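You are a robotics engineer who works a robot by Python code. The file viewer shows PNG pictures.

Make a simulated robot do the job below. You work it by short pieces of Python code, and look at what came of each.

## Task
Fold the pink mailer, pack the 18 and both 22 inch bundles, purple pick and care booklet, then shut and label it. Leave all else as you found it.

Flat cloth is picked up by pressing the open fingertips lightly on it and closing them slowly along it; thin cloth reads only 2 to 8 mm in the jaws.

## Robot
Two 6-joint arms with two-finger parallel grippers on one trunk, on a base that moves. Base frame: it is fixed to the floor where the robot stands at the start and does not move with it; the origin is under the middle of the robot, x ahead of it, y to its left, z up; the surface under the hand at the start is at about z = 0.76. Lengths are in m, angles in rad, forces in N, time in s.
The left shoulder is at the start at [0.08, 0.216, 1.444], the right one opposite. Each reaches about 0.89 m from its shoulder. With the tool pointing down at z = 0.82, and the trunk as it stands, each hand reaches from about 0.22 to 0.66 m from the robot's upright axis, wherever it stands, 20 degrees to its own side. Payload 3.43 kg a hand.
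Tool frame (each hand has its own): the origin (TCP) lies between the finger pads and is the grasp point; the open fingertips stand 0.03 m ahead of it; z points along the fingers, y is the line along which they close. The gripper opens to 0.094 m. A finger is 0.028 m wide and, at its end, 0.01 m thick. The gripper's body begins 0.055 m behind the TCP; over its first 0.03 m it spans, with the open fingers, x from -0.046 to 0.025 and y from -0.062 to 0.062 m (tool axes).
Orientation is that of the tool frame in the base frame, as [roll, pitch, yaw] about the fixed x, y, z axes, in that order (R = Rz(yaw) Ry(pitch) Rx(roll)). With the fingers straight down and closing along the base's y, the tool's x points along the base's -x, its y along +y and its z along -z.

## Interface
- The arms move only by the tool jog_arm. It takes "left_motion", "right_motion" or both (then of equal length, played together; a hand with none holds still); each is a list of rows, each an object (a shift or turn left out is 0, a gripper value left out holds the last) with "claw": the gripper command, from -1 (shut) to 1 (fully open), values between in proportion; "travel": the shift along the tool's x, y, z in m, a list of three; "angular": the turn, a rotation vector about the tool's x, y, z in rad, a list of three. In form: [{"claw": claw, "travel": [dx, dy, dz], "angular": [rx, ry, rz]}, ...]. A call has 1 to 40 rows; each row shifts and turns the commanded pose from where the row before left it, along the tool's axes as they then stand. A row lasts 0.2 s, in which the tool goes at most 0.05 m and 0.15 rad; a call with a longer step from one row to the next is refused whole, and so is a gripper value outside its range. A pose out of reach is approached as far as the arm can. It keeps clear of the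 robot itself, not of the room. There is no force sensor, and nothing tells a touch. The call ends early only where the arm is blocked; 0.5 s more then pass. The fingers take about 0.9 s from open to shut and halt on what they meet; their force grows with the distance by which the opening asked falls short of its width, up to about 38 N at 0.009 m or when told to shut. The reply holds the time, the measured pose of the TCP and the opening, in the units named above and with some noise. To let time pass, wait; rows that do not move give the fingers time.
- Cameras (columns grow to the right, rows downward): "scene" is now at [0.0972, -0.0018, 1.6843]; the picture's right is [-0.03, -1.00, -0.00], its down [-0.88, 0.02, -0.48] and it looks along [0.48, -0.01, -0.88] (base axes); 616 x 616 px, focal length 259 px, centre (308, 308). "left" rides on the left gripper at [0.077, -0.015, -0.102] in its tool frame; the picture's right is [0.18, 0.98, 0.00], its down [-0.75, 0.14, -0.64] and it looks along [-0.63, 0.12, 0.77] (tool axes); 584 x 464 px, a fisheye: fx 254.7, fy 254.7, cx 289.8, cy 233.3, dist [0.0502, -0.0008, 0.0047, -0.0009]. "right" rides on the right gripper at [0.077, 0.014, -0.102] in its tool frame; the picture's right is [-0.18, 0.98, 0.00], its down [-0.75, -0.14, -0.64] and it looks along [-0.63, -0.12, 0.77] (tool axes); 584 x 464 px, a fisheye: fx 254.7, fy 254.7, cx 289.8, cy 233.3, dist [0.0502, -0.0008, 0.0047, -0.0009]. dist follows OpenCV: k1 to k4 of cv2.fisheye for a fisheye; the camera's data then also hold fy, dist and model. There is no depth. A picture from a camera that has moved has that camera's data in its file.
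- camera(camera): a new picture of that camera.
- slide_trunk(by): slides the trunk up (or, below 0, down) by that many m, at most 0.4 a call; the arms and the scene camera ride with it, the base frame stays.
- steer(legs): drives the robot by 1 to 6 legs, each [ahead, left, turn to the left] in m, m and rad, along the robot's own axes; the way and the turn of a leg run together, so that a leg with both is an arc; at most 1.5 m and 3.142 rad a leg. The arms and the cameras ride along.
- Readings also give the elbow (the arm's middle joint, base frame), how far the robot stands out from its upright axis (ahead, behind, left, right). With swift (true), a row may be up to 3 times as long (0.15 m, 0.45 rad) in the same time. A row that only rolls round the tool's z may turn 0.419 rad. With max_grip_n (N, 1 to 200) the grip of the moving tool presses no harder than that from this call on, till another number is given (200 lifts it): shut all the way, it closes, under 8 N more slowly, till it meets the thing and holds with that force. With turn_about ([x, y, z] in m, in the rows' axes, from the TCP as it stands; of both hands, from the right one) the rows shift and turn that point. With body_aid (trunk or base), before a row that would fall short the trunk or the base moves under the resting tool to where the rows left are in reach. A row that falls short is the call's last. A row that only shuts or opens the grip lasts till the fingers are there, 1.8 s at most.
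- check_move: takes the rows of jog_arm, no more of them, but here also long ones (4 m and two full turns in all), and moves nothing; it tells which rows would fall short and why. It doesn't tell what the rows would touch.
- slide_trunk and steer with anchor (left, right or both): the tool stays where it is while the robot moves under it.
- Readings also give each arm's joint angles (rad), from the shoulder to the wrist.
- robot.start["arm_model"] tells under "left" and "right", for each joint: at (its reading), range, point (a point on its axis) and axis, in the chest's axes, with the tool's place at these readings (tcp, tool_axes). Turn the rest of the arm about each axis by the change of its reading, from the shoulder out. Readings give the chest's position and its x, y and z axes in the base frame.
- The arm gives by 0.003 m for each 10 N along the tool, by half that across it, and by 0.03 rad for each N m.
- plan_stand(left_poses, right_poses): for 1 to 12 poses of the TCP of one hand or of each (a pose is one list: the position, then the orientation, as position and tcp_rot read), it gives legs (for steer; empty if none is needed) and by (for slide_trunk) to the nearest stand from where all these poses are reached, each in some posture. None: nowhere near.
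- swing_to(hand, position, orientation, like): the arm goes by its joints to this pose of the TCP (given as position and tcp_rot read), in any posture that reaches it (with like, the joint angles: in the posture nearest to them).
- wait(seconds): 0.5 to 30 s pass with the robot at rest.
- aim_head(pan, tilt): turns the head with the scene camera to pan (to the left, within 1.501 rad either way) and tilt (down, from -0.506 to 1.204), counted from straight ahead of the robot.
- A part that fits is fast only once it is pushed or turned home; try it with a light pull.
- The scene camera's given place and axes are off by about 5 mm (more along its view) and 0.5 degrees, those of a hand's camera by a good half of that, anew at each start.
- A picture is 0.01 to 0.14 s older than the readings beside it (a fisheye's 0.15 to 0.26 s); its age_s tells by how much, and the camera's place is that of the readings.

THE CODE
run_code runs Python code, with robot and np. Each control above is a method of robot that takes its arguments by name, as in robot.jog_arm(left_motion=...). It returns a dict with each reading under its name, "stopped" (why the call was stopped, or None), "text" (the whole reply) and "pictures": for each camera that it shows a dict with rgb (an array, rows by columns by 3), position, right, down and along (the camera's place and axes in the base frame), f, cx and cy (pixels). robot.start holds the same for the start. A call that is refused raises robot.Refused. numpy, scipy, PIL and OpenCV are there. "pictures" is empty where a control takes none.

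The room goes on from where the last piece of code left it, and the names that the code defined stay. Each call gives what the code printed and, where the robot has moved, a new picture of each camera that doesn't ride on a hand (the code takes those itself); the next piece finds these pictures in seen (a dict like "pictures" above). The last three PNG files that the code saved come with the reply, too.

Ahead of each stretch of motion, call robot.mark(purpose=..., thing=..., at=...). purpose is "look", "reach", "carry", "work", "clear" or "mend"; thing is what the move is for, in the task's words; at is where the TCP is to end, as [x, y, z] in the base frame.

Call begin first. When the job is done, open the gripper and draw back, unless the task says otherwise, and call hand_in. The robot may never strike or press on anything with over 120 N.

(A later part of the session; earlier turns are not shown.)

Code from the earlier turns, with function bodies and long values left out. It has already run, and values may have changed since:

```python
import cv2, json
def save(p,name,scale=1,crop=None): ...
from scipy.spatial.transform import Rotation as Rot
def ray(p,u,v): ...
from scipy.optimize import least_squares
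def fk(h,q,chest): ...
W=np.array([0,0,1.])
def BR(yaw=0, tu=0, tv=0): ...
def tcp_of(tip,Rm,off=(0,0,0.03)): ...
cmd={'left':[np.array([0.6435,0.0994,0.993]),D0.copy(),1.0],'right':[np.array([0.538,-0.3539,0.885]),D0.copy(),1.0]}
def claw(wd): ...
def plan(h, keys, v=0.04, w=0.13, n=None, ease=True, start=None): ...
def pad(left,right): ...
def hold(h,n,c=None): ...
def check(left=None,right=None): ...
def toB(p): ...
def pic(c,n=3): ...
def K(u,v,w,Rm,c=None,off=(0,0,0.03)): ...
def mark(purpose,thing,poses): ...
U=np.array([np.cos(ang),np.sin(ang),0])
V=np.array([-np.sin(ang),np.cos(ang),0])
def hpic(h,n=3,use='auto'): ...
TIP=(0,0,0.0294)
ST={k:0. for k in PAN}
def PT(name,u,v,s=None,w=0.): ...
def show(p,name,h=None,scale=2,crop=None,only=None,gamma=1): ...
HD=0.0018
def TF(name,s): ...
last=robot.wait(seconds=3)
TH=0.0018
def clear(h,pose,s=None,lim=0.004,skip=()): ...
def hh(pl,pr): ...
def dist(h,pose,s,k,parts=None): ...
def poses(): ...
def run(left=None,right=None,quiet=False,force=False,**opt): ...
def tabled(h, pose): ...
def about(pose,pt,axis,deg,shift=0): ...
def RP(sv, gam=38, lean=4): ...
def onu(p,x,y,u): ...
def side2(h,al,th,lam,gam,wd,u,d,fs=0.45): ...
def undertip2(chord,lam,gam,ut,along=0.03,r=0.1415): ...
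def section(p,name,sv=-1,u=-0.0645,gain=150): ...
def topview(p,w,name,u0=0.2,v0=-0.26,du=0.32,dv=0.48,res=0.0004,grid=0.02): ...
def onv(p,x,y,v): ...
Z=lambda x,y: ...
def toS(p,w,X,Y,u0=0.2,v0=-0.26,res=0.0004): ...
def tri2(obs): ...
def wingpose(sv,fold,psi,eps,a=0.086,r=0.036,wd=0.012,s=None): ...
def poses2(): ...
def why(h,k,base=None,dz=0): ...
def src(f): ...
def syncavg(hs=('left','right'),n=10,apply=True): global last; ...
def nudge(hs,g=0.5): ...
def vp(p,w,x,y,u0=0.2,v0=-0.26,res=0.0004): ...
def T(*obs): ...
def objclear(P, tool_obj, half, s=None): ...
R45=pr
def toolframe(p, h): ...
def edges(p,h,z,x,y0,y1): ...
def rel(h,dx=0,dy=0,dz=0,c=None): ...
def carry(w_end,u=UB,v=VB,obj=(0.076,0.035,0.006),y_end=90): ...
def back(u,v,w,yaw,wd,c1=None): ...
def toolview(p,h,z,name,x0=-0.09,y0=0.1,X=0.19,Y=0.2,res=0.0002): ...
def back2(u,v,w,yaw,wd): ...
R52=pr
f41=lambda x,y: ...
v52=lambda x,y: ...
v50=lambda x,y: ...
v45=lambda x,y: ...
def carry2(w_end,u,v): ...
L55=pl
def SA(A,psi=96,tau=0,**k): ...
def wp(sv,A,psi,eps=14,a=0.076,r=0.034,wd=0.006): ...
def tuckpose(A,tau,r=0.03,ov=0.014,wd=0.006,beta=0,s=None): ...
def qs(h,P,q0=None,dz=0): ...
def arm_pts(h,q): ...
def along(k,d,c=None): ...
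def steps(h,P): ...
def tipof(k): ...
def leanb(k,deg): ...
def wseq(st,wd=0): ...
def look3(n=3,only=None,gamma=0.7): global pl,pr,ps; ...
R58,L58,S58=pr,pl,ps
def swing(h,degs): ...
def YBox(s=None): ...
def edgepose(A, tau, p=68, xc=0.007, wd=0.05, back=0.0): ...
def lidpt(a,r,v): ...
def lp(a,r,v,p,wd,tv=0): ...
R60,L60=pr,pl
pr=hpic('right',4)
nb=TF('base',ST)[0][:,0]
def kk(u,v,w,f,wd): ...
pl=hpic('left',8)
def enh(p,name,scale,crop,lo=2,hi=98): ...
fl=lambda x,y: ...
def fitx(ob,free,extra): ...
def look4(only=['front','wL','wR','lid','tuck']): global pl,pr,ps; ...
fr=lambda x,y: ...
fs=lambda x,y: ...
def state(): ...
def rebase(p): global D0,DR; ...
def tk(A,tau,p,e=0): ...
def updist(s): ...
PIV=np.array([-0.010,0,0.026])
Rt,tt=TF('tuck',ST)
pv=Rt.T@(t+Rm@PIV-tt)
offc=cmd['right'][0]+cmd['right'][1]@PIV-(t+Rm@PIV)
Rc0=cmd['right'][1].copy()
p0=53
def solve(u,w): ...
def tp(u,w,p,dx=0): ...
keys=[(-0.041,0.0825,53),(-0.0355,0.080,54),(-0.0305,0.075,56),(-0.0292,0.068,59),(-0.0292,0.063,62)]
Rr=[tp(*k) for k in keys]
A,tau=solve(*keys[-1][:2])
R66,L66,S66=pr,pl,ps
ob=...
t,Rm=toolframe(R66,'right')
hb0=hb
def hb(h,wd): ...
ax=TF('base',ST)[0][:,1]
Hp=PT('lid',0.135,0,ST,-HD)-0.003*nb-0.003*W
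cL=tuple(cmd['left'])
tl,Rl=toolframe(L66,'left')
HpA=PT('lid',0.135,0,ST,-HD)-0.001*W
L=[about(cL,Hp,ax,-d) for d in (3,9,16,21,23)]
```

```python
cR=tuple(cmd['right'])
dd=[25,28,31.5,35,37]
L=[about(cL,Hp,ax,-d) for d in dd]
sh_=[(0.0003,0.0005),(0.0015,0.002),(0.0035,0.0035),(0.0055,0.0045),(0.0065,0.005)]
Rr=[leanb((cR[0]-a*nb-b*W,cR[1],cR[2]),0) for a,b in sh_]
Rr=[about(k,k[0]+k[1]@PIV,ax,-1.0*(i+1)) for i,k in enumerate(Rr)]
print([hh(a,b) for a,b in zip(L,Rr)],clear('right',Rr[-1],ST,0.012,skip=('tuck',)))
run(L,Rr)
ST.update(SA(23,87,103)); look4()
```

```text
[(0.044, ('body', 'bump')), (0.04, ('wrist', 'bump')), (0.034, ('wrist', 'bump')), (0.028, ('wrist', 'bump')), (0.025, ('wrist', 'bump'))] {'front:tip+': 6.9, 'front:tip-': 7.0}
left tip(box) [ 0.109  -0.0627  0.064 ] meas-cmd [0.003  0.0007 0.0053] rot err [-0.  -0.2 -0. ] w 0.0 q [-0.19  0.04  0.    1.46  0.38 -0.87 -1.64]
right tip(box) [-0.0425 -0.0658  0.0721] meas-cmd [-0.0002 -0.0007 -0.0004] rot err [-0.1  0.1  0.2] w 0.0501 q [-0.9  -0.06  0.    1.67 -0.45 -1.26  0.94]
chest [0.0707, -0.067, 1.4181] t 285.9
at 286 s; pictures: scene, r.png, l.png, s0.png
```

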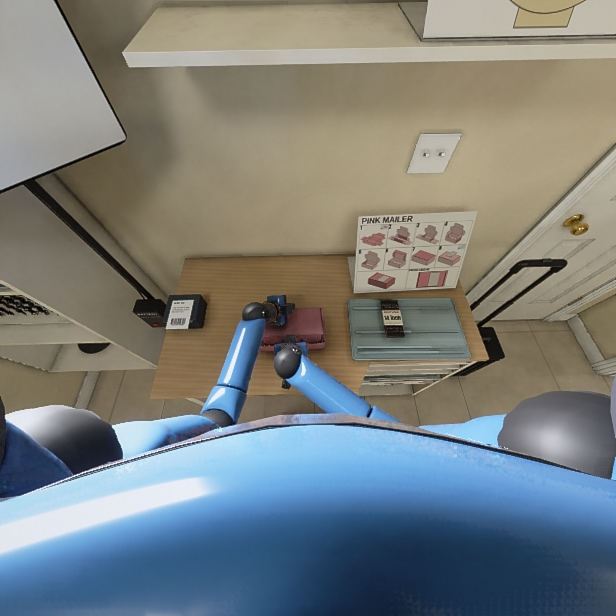

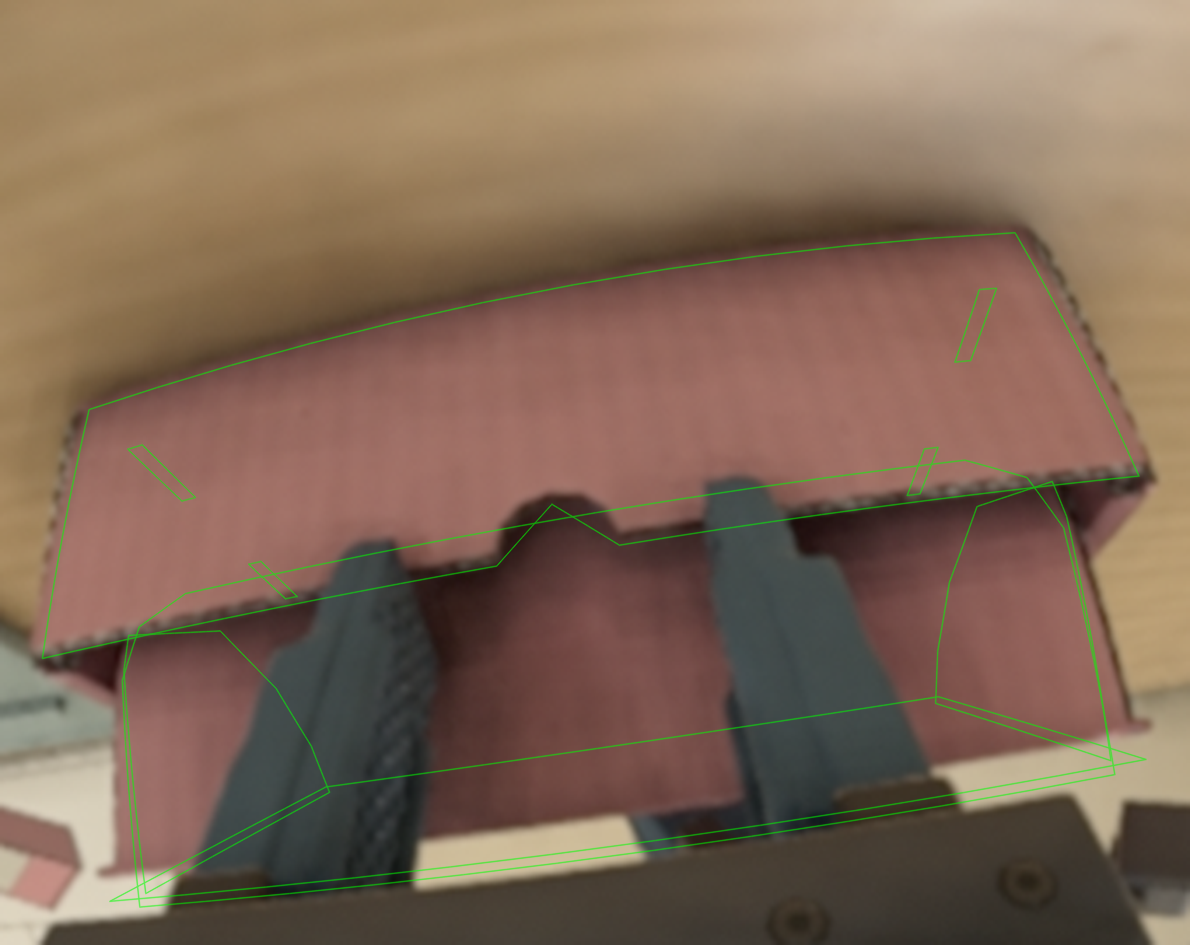

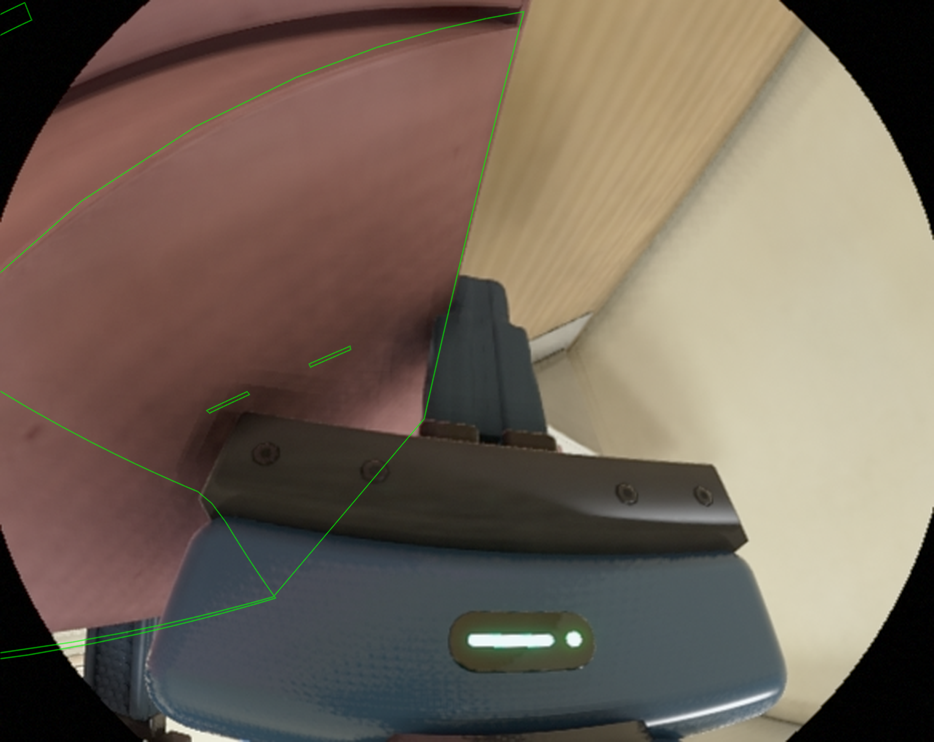

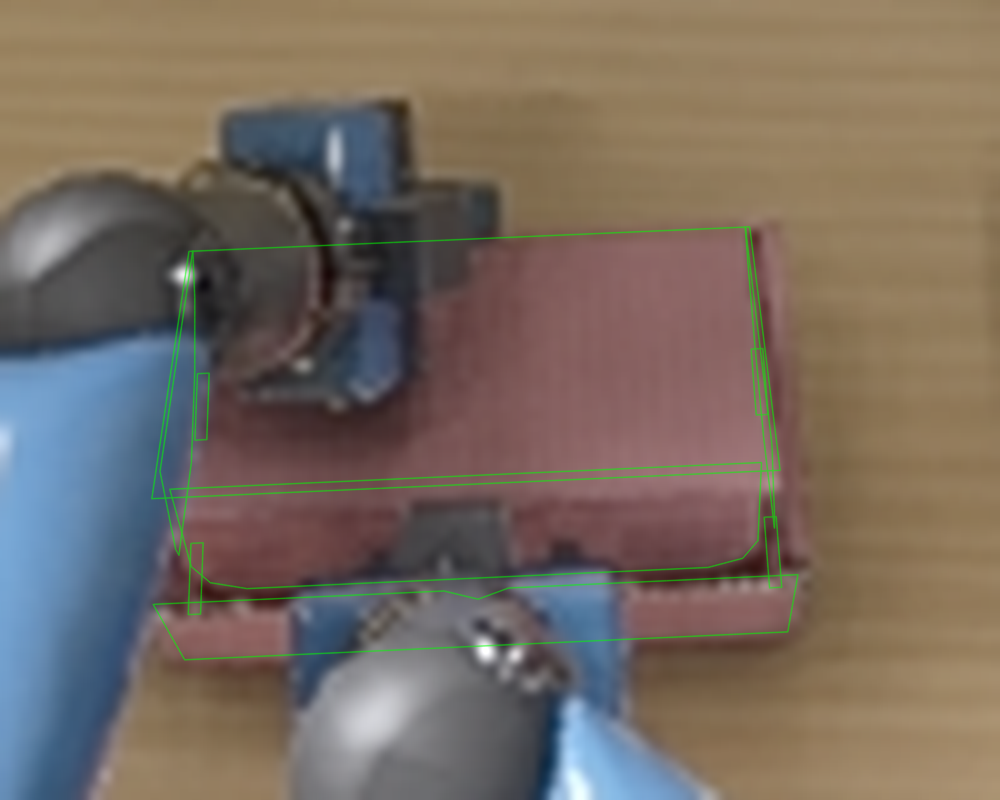

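```python
R67,L67,S67=pr,pl,ps
ST.update(SA(19.5,87,101))
save(L58,'a.png',8,(415,160,555,265)); save(R60,'b.png',8,(465,105,584,200)); save(pic('scene',10),'c.png',16,(160,288,212,336))
```

```text
at 286 s; pictures: a.png, b.png, c.png
```

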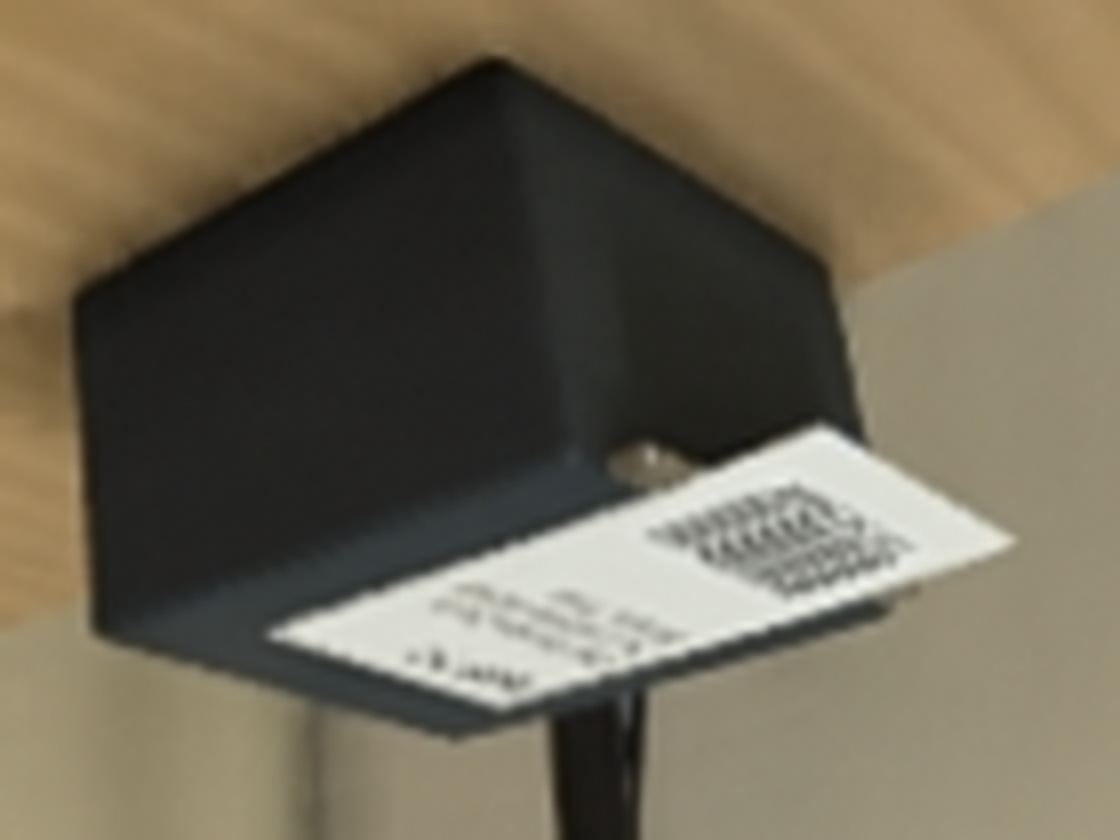

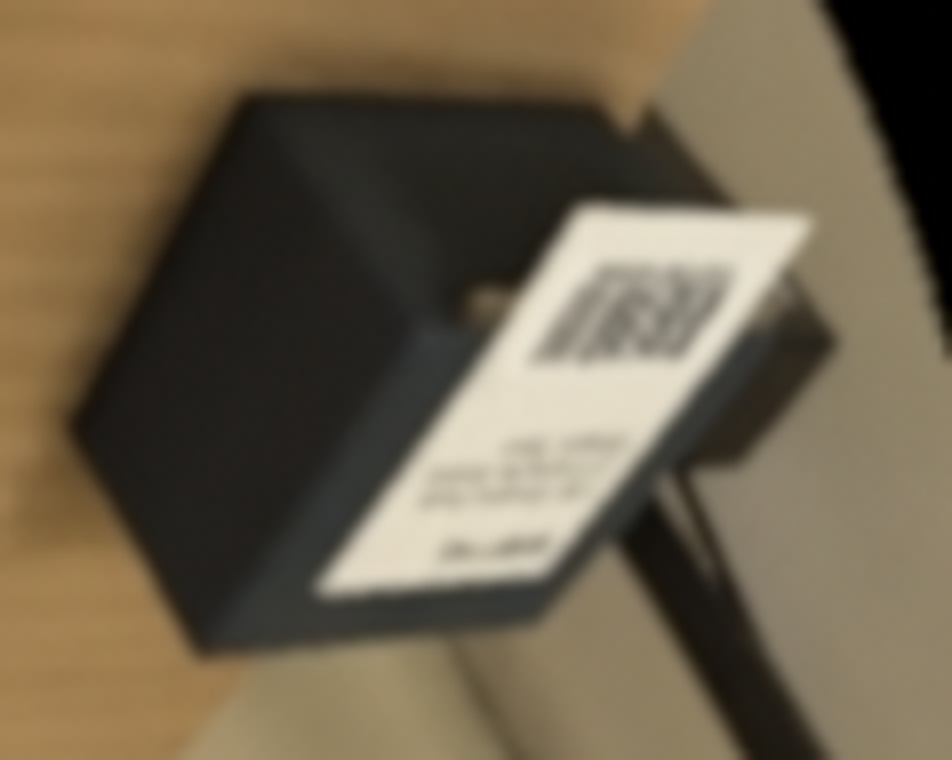

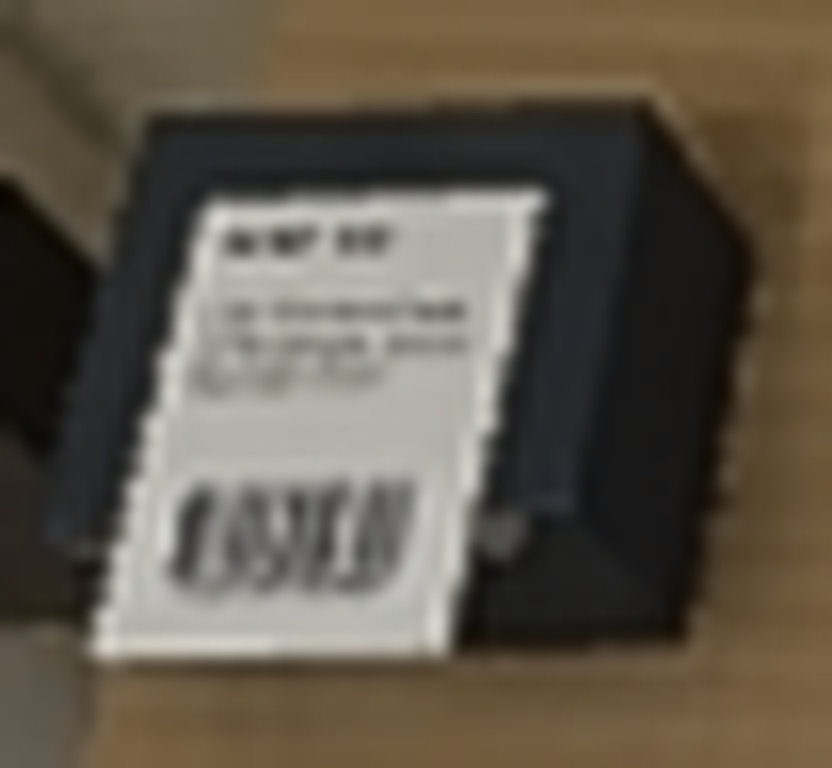

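```python
S68=pic('scene',10)
fa=lambda x,y:(415+x/8,160+y/8); fb=lambda x,y:(465+x/8,105+y/8); fc=lambda x,y:(160+x/16,288+y/16)
LC={}
for n,a,b,c in (('near right',(822,422),(578,207),(452,655)),('near left',(1015,540),(815,217),(88,660)),('far right',(265,634),(314,595),(547,188)),('far left',(510,709),(548,576),(205,196))):
    LC[n]=T((L58,fa(*a)),(R60,fb(*b)),(S68,fc(*c))); print(n,LC[n],T((L58,fa(*a)),(S68,fc(*c))),T((L58,fa(*a)),(R60,fb(*b))))
print('body top near right',T((L58,fa(570,460)),(R60,fb(425,325)),(S68,fc(570,510))),'far right',T((L58,fa(97,630)),(R60,fb(200,655)),(S68,fc(645,102))),'foot near right',T((L58,fa(497,58)),(R60,fb(248,95)),(S68,fc(685,637))))
print('peel bar',T((L58,fa(650,460)),(R60,fb(488,303)),(S68,fc(503,535))))
# poster, seen by the right hand's camera
save(R52,'a.png',8,(0,170,110,330)); save(R58,'b.png',10,(60,200,200,275)); save(R45,'c.png',6,(420,230,560,440))
```

```text
near right [0.0265 0.2992 0.071 ] [0.0262 0.2996 0.0704] [0.0284 0.3008 0.0702]
near left [0.0284 0.38   0.0694] [0.028  0.3805 0.0688] [0.0302 0.3816 0.0689]
far right [0.1432 0.2999 0.0724] [0.143  0.3003 0.0722] [0.1435 0.2997 0.0724]
far left [0.143  0.3793 0.0727] [0.1427 0.3799 0.0721] [0.144  0.3803 0.0722]
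body top near right [0.0608 0.2803 0.0698] far right [0.1696 0.2829 0.0681] foot near right [ 0.0617  0.2807 -0.001 ]
peel bar [0.0554 0.295  0.0687]
at 286 s; pictures: a.png, b.png, c.png
```

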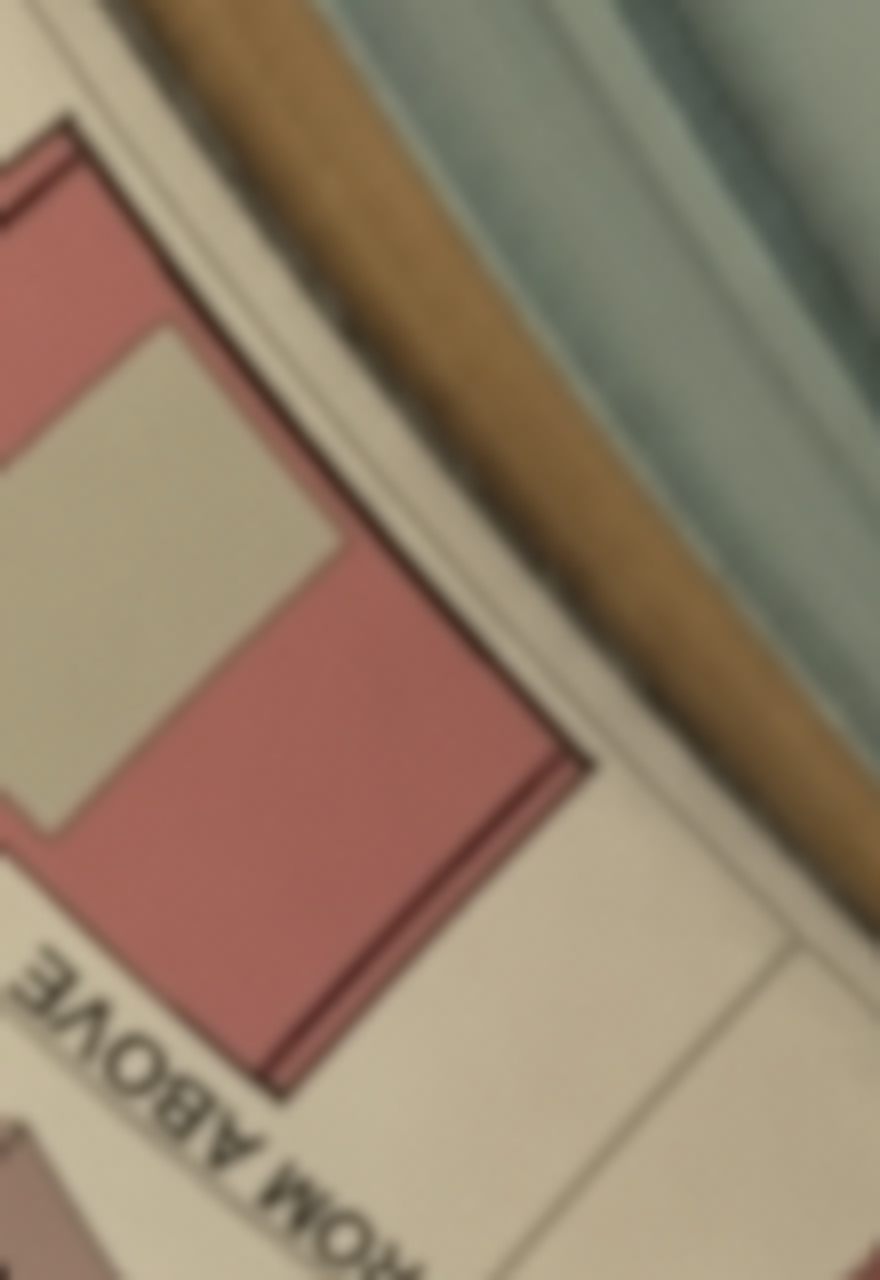

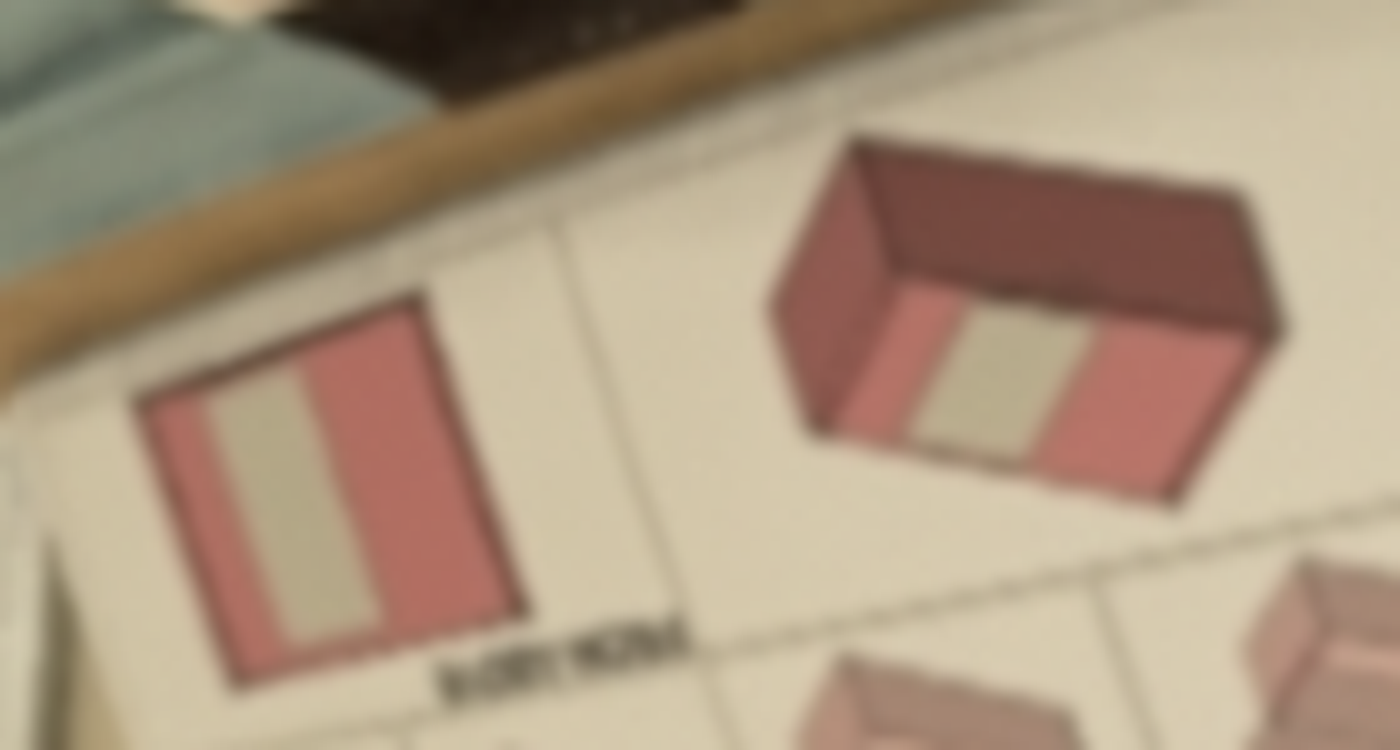

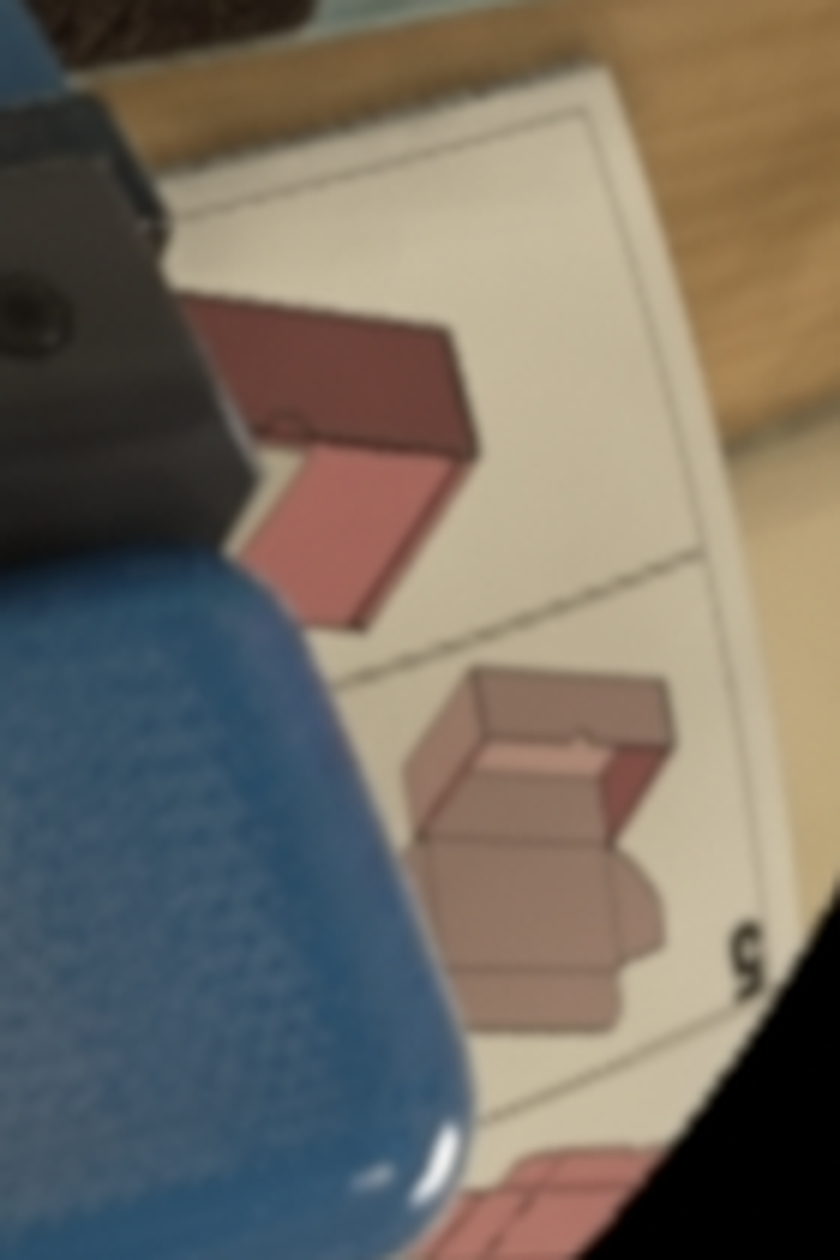

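```python
r52=lambda x,y:ray(R52,x/8,170+y/8)
FR,FL,BL=r52(67,118),r52(597,767),r52(282,1105)
BRc=np.cross(np.cross(FR,r52(0,172)),np.cross(BL,r52(0,848))); BRc*=np.sign(BRc@FR)
zc=(FR+FL+BL)/np.linalg.norm(FR+FL+BL); xc_=np.cross(zc,[0,0,1]); xc_/=np.linalg.norm(xc_); yc=np.cross(zc,xc_)
pp=lambda d:[d@xc_/(d@zc),d@yc/(d@zc)]
Hm=cv2.getPerspectiveTransform(np.float32([pp(FL),pp(FR),pp(BRc),pp(BL)]),np.float32([[0,0],[1,0],[1,1],[0,1]]))
for n,q in (('label front right',(172,320)),('label front left',(345,542)),('label back left',(50,838)),('lid left',(565,750)),('lid right',(83,150))):
    x=Hm@np.r_[pp(r52(*q)),1]; print(n,np.round(x[:2]/x[2],3),'v from the middle',round((0.5-x[0]/x[2])*0.229,4))
```

```text
label front right [0.752 0.067] v from the middle -0.0577
label front left [0.426 0.078] v from the middle 0.017
label back left [0.423 0.916] v from the middle 0.0176
lid left [0.046 0.026] v from the middle 0.1039
lid right [0.961 0.01 ] v from the middle -0.1057
at 286 s; pictures: none, as the robot has not moved
```

```python
B3=np.stack([U,V,W],1)
def RL(yaw,pitch=0,cam=1):
    # fingers level, closing upright; yaw to the left, then pitched down about V
    y=np.radians(yaw); z=np.array([np.cos(y),np.sin(y),0]); x=cam*np.array([-np.sin(y),np.cos(y),0])
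    return B3@Rot.from_euler('y',pitch,degrees=True).as_matrix()@np.stack([x,np.cross(z,x),z],1)
print('battery',[T((S68,a),(L55,b)) for a,b in (((157,303),(866/2,467/2)),)])
for yaw in (0,-25,-35,-45):
    P=[tuple(cmd['left'])]
    g=K(0.04,0.36,0.072,RL(yaw),claw(0.03),TIP); pl_=K(-0.018,-0.065,0.087,RL(yaw,10),-1,TIP)
    P1=plan('left',[K(0.06,0.05,0.15,cmd['left'][1],None,TIP),K(-0.02,0.33,0.11,RL(yaw,25),None,TIP),g],v=0.03,w=0.1)
    P2=plan('left',[K(-0.04,0.3,0.12,RL(yaw,0),None,TIP),K(-0.03,-0.03,0.12,RL(yaw,5),None,TIP),pl_],v=0.03,w=0.1,start=g)
    Q=qs('left',P1+P2); q=np.array([x[0] for x in Q]); e=max(x[1] for x in Q)
    print(yaw,'err',round(e,4),'grasp',np.round(q[len(P1)-1],2),'place',np.round(q[-1],2),'max step',np.round(abs(np.diff(q,axis=0)).max(0),2),'min|q6|',round(abs(q[:,5]).min(),2))
    print('   ',np.round(arm_pts('left',q[len(P1)-1])[3:7],2).tolist(),np.round(arm_pts('left',q[-1])[3:7],2).tolist())
save(S68,'c.png',8,(110,270,220,350)); save(L55,'a.png',5,(360,140,470,290))
```

```text
battery [array([0.1166, 0.4767, 0.0459])]
0 err 0.086 grasp [ 0.89 -0.05  0.    1.36  1.34 -0.79 -3.  ] place [-0.91 -0.27  0.    1.4   1.44  0.9  -2.71] max step [0.29 0.07 0.   0.31 1.56 0.6  1.56] min|q6| 0.07
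    [[-0.37, 0.11, 0.29], [-0.31, 0.18, 0.23], [-0.18, 0.34, 0.18], [-0.11, 0.35, 0.15]] [[-0.41, 0.15, 0.3], [-0.37, 0.09, 0.22], [-0.25, -0.07, 0.13], [-0.18, -0.07, 0.12]]
-25 err 0.1078 grasp [ 1.    0.13  0.    1.18  1.29 -1.26 -3.  ] place [-0.41 -0.38  0.    1.46 -0.08  0.33 -1.42] max step [0.2  0.06 0.   0.23 1.57 0.34 1.58] min|q6| 0.0
    [[-0.33, 0.17, 0.3], [-0.28, 0.25, 0.24], [-0.17, 0.42, 0.19], [-0.11, 0.4, 0.16]] [[-0.47, 0.14, 0.31], [-0.4, 0.11, 0.23], [-0.23, 0.03, 0.12], [-0.16, 0.0, 0.11]]
-35 err 0.1193 grasp [ 1.01  0.21  0.    1.11  1.27 -1.4  -3.  ] place [-0.22 -0.4   0.    1.65  1.45 -0.36 -3.  ] max step [0.17 0.06 0.   0.13 0.07 0.17 0.13] min|q6| 0.36
    [[-0.32, 0.19, 0.31], [-0.27, 0.27, 0.25], [-0.16, 0.44, 0.19], [-0.1, 0.41, 0.17]] [[-0.48, 0.12, 0.31], [-0.4, 0.1, 0.24], [-0.2, 0.06, 0.17], [-0.14, 0.02, 0.15]]
-45 err 0.1324 grasp [ 1.01  0.27  0.    1.04  1.25 -1.52 -3.  ] place [-0.05 -0.34  0.    1.61  1.41 -0.7  -3.  ] max step [0.14 0.08 0.   0.17 0.08 0.14 0.14] min|q6| 0.7
    [[-0.31, 0.21, 0.32], [-0.26, 0.29, 0.26], [-0.15, 0.46, 0.2], [-0.09, 0.43, 0.18]] [[-0.46, 0.1, 0.3], [-0.38, 0.1, 0.24], [-0.17, 0.09, 0.17], [-0.12, 0.04, 0.15]]
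at 286 s; pictures: c.png, a.png
```

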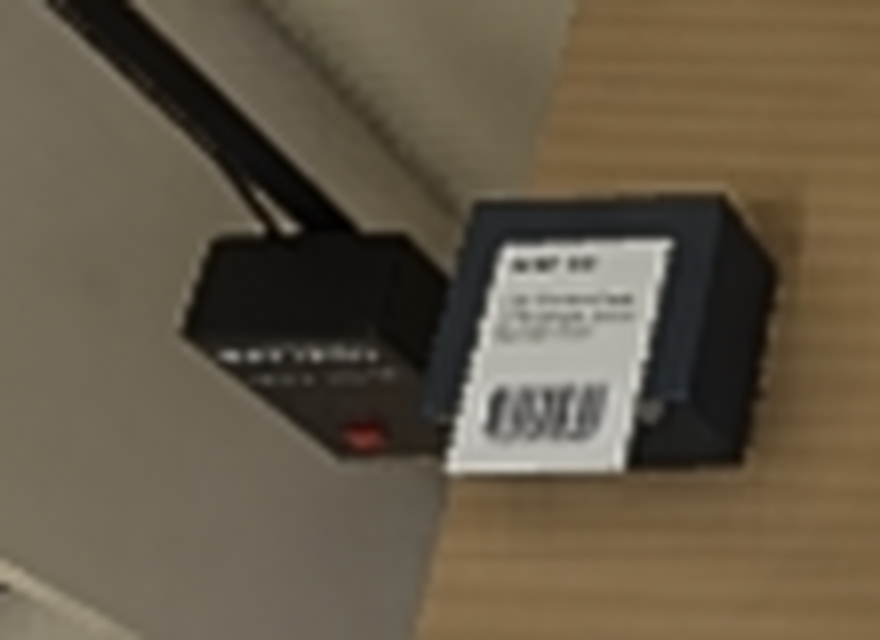

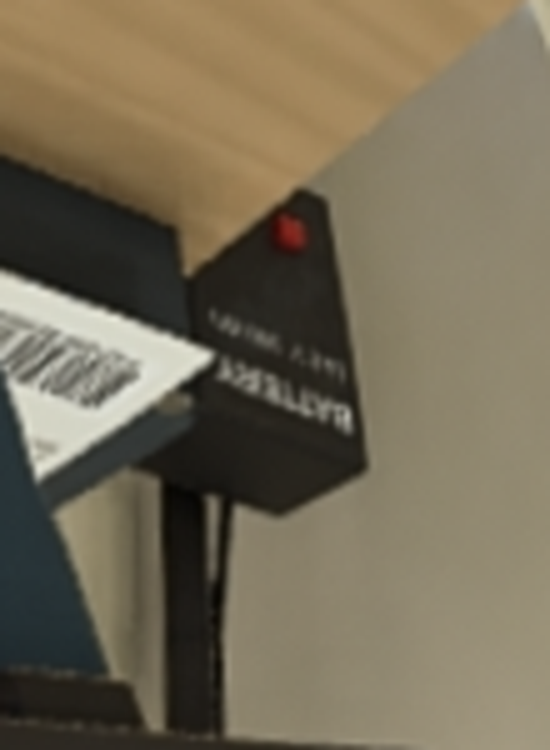

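```python
for cam,g0 in ((-1,[1.0,0,0,1.2,1.7,-1.1,-0.4]),(1,[1.0,0,0,1.2,-1.4,1.1,-0.4]),(-1,[1.0,0,0,1.2,-1.4,1.1,2.6])):
  for yaw in (0,-20,-30,-45):
    g=K(0.04,0.345+0.02*yaw/-45,0.072,RL(yaw,0,cam),claw(0.03),TIP); pl_=K(-0.018,-0.08+0.02*yaw/-45,0.087,RL(yaw,10,cam),-1,TIP)
    P2=[g]+plan('left',[K(-0.03,0.3,0.12,RL(yaw,0,cam),None,TIP),K(-0.025,-0.03,0.12,RL(yaw,5,cam),None,TIP),pl_],v=0.03,w=0.1,start=g)
    Q=qs('left',P2,np.array(g0)); q=np.array([x[0] for x in Q]); e=max(x[1] for x in Q)
    print(cam,yaw,'err',round(e,4),'grasp',np.round(q[0],2),'place',np.round(q[-1],2),'max step',np.round(abs(np.diff(q,axis=0)).max(0)[4:],2),'min|q6|',round(abs(q[:,5]).min(),2),'max|q5|',round(abs(q[:,4]).max(),2))
```

```text
-1 0 err 0.0914 grasp [ 0.93  0.13  0.    0.75  2.01 -1.09 -0.8 ] place [-0.37 -0.39  0.    1.58  2.86 -0.11 -1.21] max step [0.36 0.13 0.3 ] min|q6| 0.11 max|q5| 2.86
-1 -20 err 0.0238 grasp [ 1.04  0.48  0.    0.22  1.71 -1.41 -0.88] place [-0.38 -0.38  0.    1.48  2.86 -0.29 -1.24] max step [0.35 0.17 0.29] min|q6| 0.29 max|q5| 2.86
-1 -30 err 0.0978 grasp [ 1.05  0.53  0.    0.22  1.55 -1.47 -0.82] place [-0.27  0.26  0.    0.03  2.86 -1.45 -1.4 ] max step [0.19 0.08 0.11] min|q6| 1.45 max|q5| 2.86
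-1 -45 err 0.0869 grasp [ 1.05  0.6   0.    0.22  1.36 -1.55 -0.77] place [ 0.08  0.32  0.    0.03  2.21 -1.49 -1.16] max step [0.13 0.08 0.12] min|q6| 1.49 max|q5| 2.21
1 0 err 0.0 grasp [ 0.93  0.13  0.    0.75 -1.13  1.09 -0.8 ] place [-0.95 -0.24  0.    1.37  1.46  0.94 -2.72] max step [0.53 0.13 0.45] min|q6| 0.5 max|q5| 1.46
1 -20 err 0.0125 grasp [ 1.04  0.48  0.    0.22 -1.43  1.41 -0.88] place [-0.57 -0.37  0.    1.45  0.61  0.38 -2.05] max step [0.46 0.17 0.4 ] min|q6| 0.37 max|q5| 1.54
1 -30 err 0.0979 grasp [ 1.05  0.53  0.    0.22 -1.59  1.47 -0.82] place [-0.27  0.26  0.    0.03 -0.28  1.45 -1.4 ] max step [0.19 0.08 0.11] min|q6| 1.45 max|q5| 1.65
1 -45 err 0.0869 grasp [ 1.05  0.6   0.    0.22 -1.78  1.55 -0.77] place [ 0.08  0.32  0.    0.03 -0.93  1.49 -1.16] max step [0.13 0.08 0.12] min|q6| 1.49 max|q5| 1.82
-1 0 err 0.0 grasp [ 0.93  0.13  0.    0.75 -1.13  1.09  2.34] place [-0.95 -0.24  0.    1.37  1.46  0.94  0.42] max step [0.53 0.13 0.45] min|q6| 0.5 max|q5| 1.46
-1 -20 err 0.0125 grasp [ 1.04  0.48  0.    0.22 -1.43  1.41  2.26] place [-0.57 -0.37  0.    1.45  0.61  0.38  1.09] max step [0.46 0.17 0.4 ] min|q6| 0.37 max|q5| 1.54
-1 -30 err 0.0979 grasp [ 1.05  0.53  0.    0.22 -1.59  1.47  2.32] place [-0.27  0.26  0.    0.03 -0.28  1.45  1.74] max step [0.19 0.08 0.11] min|q6| 1.45 max|q5| 1.65
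-1 -45 err 0.0869 grasp [ 1.05  0.6   0.    0.22 -1.78  1.55  2.37] place [ 0.08  0.32  0.    0.03 -0.93  1.49  1.98] max step [0.13 0.08 0.12] min|q6| 1.49 max|q5| 1.82
at 286 s; pictures: none, as the robot has not moved
```

```python
cL=tuple(cmd['left']); cR=tuple(cmd['right'])
k1=about(cL,Hp,ax,4,0.004*nb+0.008*W); k2=(cL[0]+0.05*W+0.02*V+0.004*nb,k1[1],-1)
k3=K(0.075,0.10,0.165,Rot.from_rotvec(np.radians(8)*W).as_matrix()@cL[1],claw(0.02),TIP)
L=hold('left',2)+plan('left',[k1,k2,k3],v=0.03)
Rp=YBox()@BR(0,-12,0)
def lidtop(A,a,lift):
    s=SA(A,87,95); return PT('lid',0.135+a,0,s,-TH)+lift*W
def prs(A,lift,Rm=Rp): return (tcp_of(lidtop(A,0.104,lift),Rm,TIP),Rm,claw(0.09))
r1=(cR[0]-0.012*nb+0.001*W,cR[1],cR[2]); r2=(cR[0]-0.018*nb+0.03*W,cR[1],claw(0.07)); r3=(tcp_of(tipof(cR)-0.006*nb+0.056*W,YBox()@BR(0,-22,0),TIP),YBox()@BR(0,-22,0),claw(0.09))
Ra=plan('right',[r1],n=2)
Ra+=plan('right',[r2,r3,prs(20,0.014)],v=0.015,start=Ra[-1],n=9)
Ra+=plan('right',[prs(10,0.003),prs(4,0.002)],n=4,start=Ra[-1])
Lp,Rq,n=pad(L,Ra)
print(len(L),len(Ra),steps('left',L),steps('right',Ra)); print([hh(a,b)[0] for a,b in zip(Lp,Rq)])
s=SA(20,87,92)
print([clear('right',q,s,0.005) for q in Ra[:11]]); print([clear('left',q,s,0.004) for q in L]); print(check(L,Ra))
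qa=qs('left',L)[-1][0]; pre=K(-0.02,0.34,0.076,RL(0,0,1),claw(0.03),TIP); qb=qs('left',[pre],np.array([0.93,0.13,0,0.75,-1.13,1.09,-0.8]))[0]; print(np.round(qa,2),np.round(qb[0],2),qb[1])
def fkw(h,q):
    Cx=np.array(last['chest axes']).T; ch=np.array(last['chest position']); p,Rm,_=fk(h,q,np.zeros(3)); return (Cx@p+ch,Cx@Rm,claw(0.03))
for f in np.linspace(0,1,9):
    k=fkw('left',qa+f*(qb[0]-qa)); print(round(f,2),np.round(toB(tipof(k)),3),tabled('left',k))
```

```text
11 15 (np.float64(0.03), 0.052) (np.float64(0.016), 0.112)
[0.03, 0.035, 0.048, 0.059, 0.065, 0.061, 0.056, 0.054, 0.058, 0.074, 0.085, 0.085, 0.085, 0.086, 0.086]
[{'tuck:tip+': 4.2, 'tuck:tip-': 4.4}, {}, {}, {}, {}, {}, {}, {}, {}, {}, {}]
[{'back:tip+': 2.4, 'back:tip-': -4.5, 'back:fin-': 3.2, 'lid:tip+': 2.4, 'lid:tip-': -4.7, 'lid:fin-': -3.5, 'lid:body': -0.7}, {'back:tip+': 2.4, 'back:tip-': -4.5, 'back:fin-': 3.2, 'lid:tip+': 2.4, 'lid:tip-': -4.7, 'lid:fin-': -3.5, 'lid:body': -0.7}, {'back:tip-': -3.3, 'lid:tip-': -3.4, 'lid:fin-': -0.5}, {}, {}, {}, {}, {}, {}, {}, {}]
every row is in reach
[ 0.23 -0.08  0.    1.92  0.48 -1.29 -1.78] [ 1.1  -0.    0.    0.94 -1.28  1.2  -0.69] 2.08529078451527e-09
0.0 [0.075 0.1   0.165] (147.2, 'tip-')
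0.12 [0.101 0.216 0.139] (120.5, 'tip-')
0.25 [0.097 0.322 0.132] (111.3, 'tip-')
0.38 [0.079 0.401 0.137] (115.5, 'tip-')
0.5 [0.058 0.446 0.146] (119.8, 'body')
0.62 [0.041 0.458 0.146] (106.0, 'body')
0.75 [0.027 0.441 0.133] (85.3, 'body')
0.88 [0.009 0.4   0.106] (57.5, 'body')
1.0 [-0.02   0.34   0.076] (31.5, 'body')
at 286 s; pictures: scene
```

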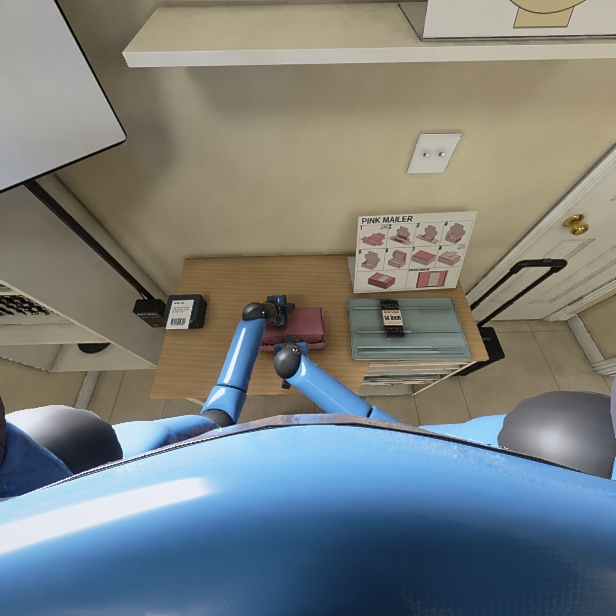

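```python
k3=K(0.055,0.11,0.16,Rot.from_rotvec(np.radians(14)*W).as_matrix()@cL[1],claw(0.03),TIP)
L=hold('left',2)+plan('left',[k1,k2,k3],v=0.03)
Ra=Ra[:11]+plan('right',[prs(10,0.003),prs(0,0.001)],n=6,start=Ra[10])
Lp,Rq,n=pad(L,Ra); assert min(hh(a,b)[0] for a,b in zip(Lp,Rq))>0.025
mark('work','lid of the pink mailer',Ra)
run(L,Ra); nudge('left',0.5)
ST.update(SA(0,88,88))
pr=hpic('right',4,use='meas'); show(pr,'r.png',scale=2,only=['front','lid','sL','sR'],gamma=.7)
pl=hpic('left',4); show(pl,'l.png',scale=2,only=['front','lid','sL','sR'],gamma=.7)
ps=pic('scene',6); show(ps,'s0.png',scale=10,crop=(245,285,345,365),only=['front','lid'],gamma=.7)
```

```text
left tip(box) [0.0553 0.1089 0.1588] meas-cmd [ 0.     -0.001  -0.0007] rot err [-0.1  0.2  0.1] w 0.0299 q [ 0.24 -0.16  0.    1.98  0.42 -1.23 -1.69]
right tip(box) [-0.0041 -0.0651  0.0683] meas-cmd [0.0009 0.0004 0.0017] rot err [-0.1 -0.4 -0.2] w 0.0897 q [-0.69  0.17  0.    1.49 -0.13 -1.49  0.66]
chest [0.0708, -0.0674, 1.4181] t 289.7
at 290 s; pictures: scene, r.png, l.png, s0.png
```

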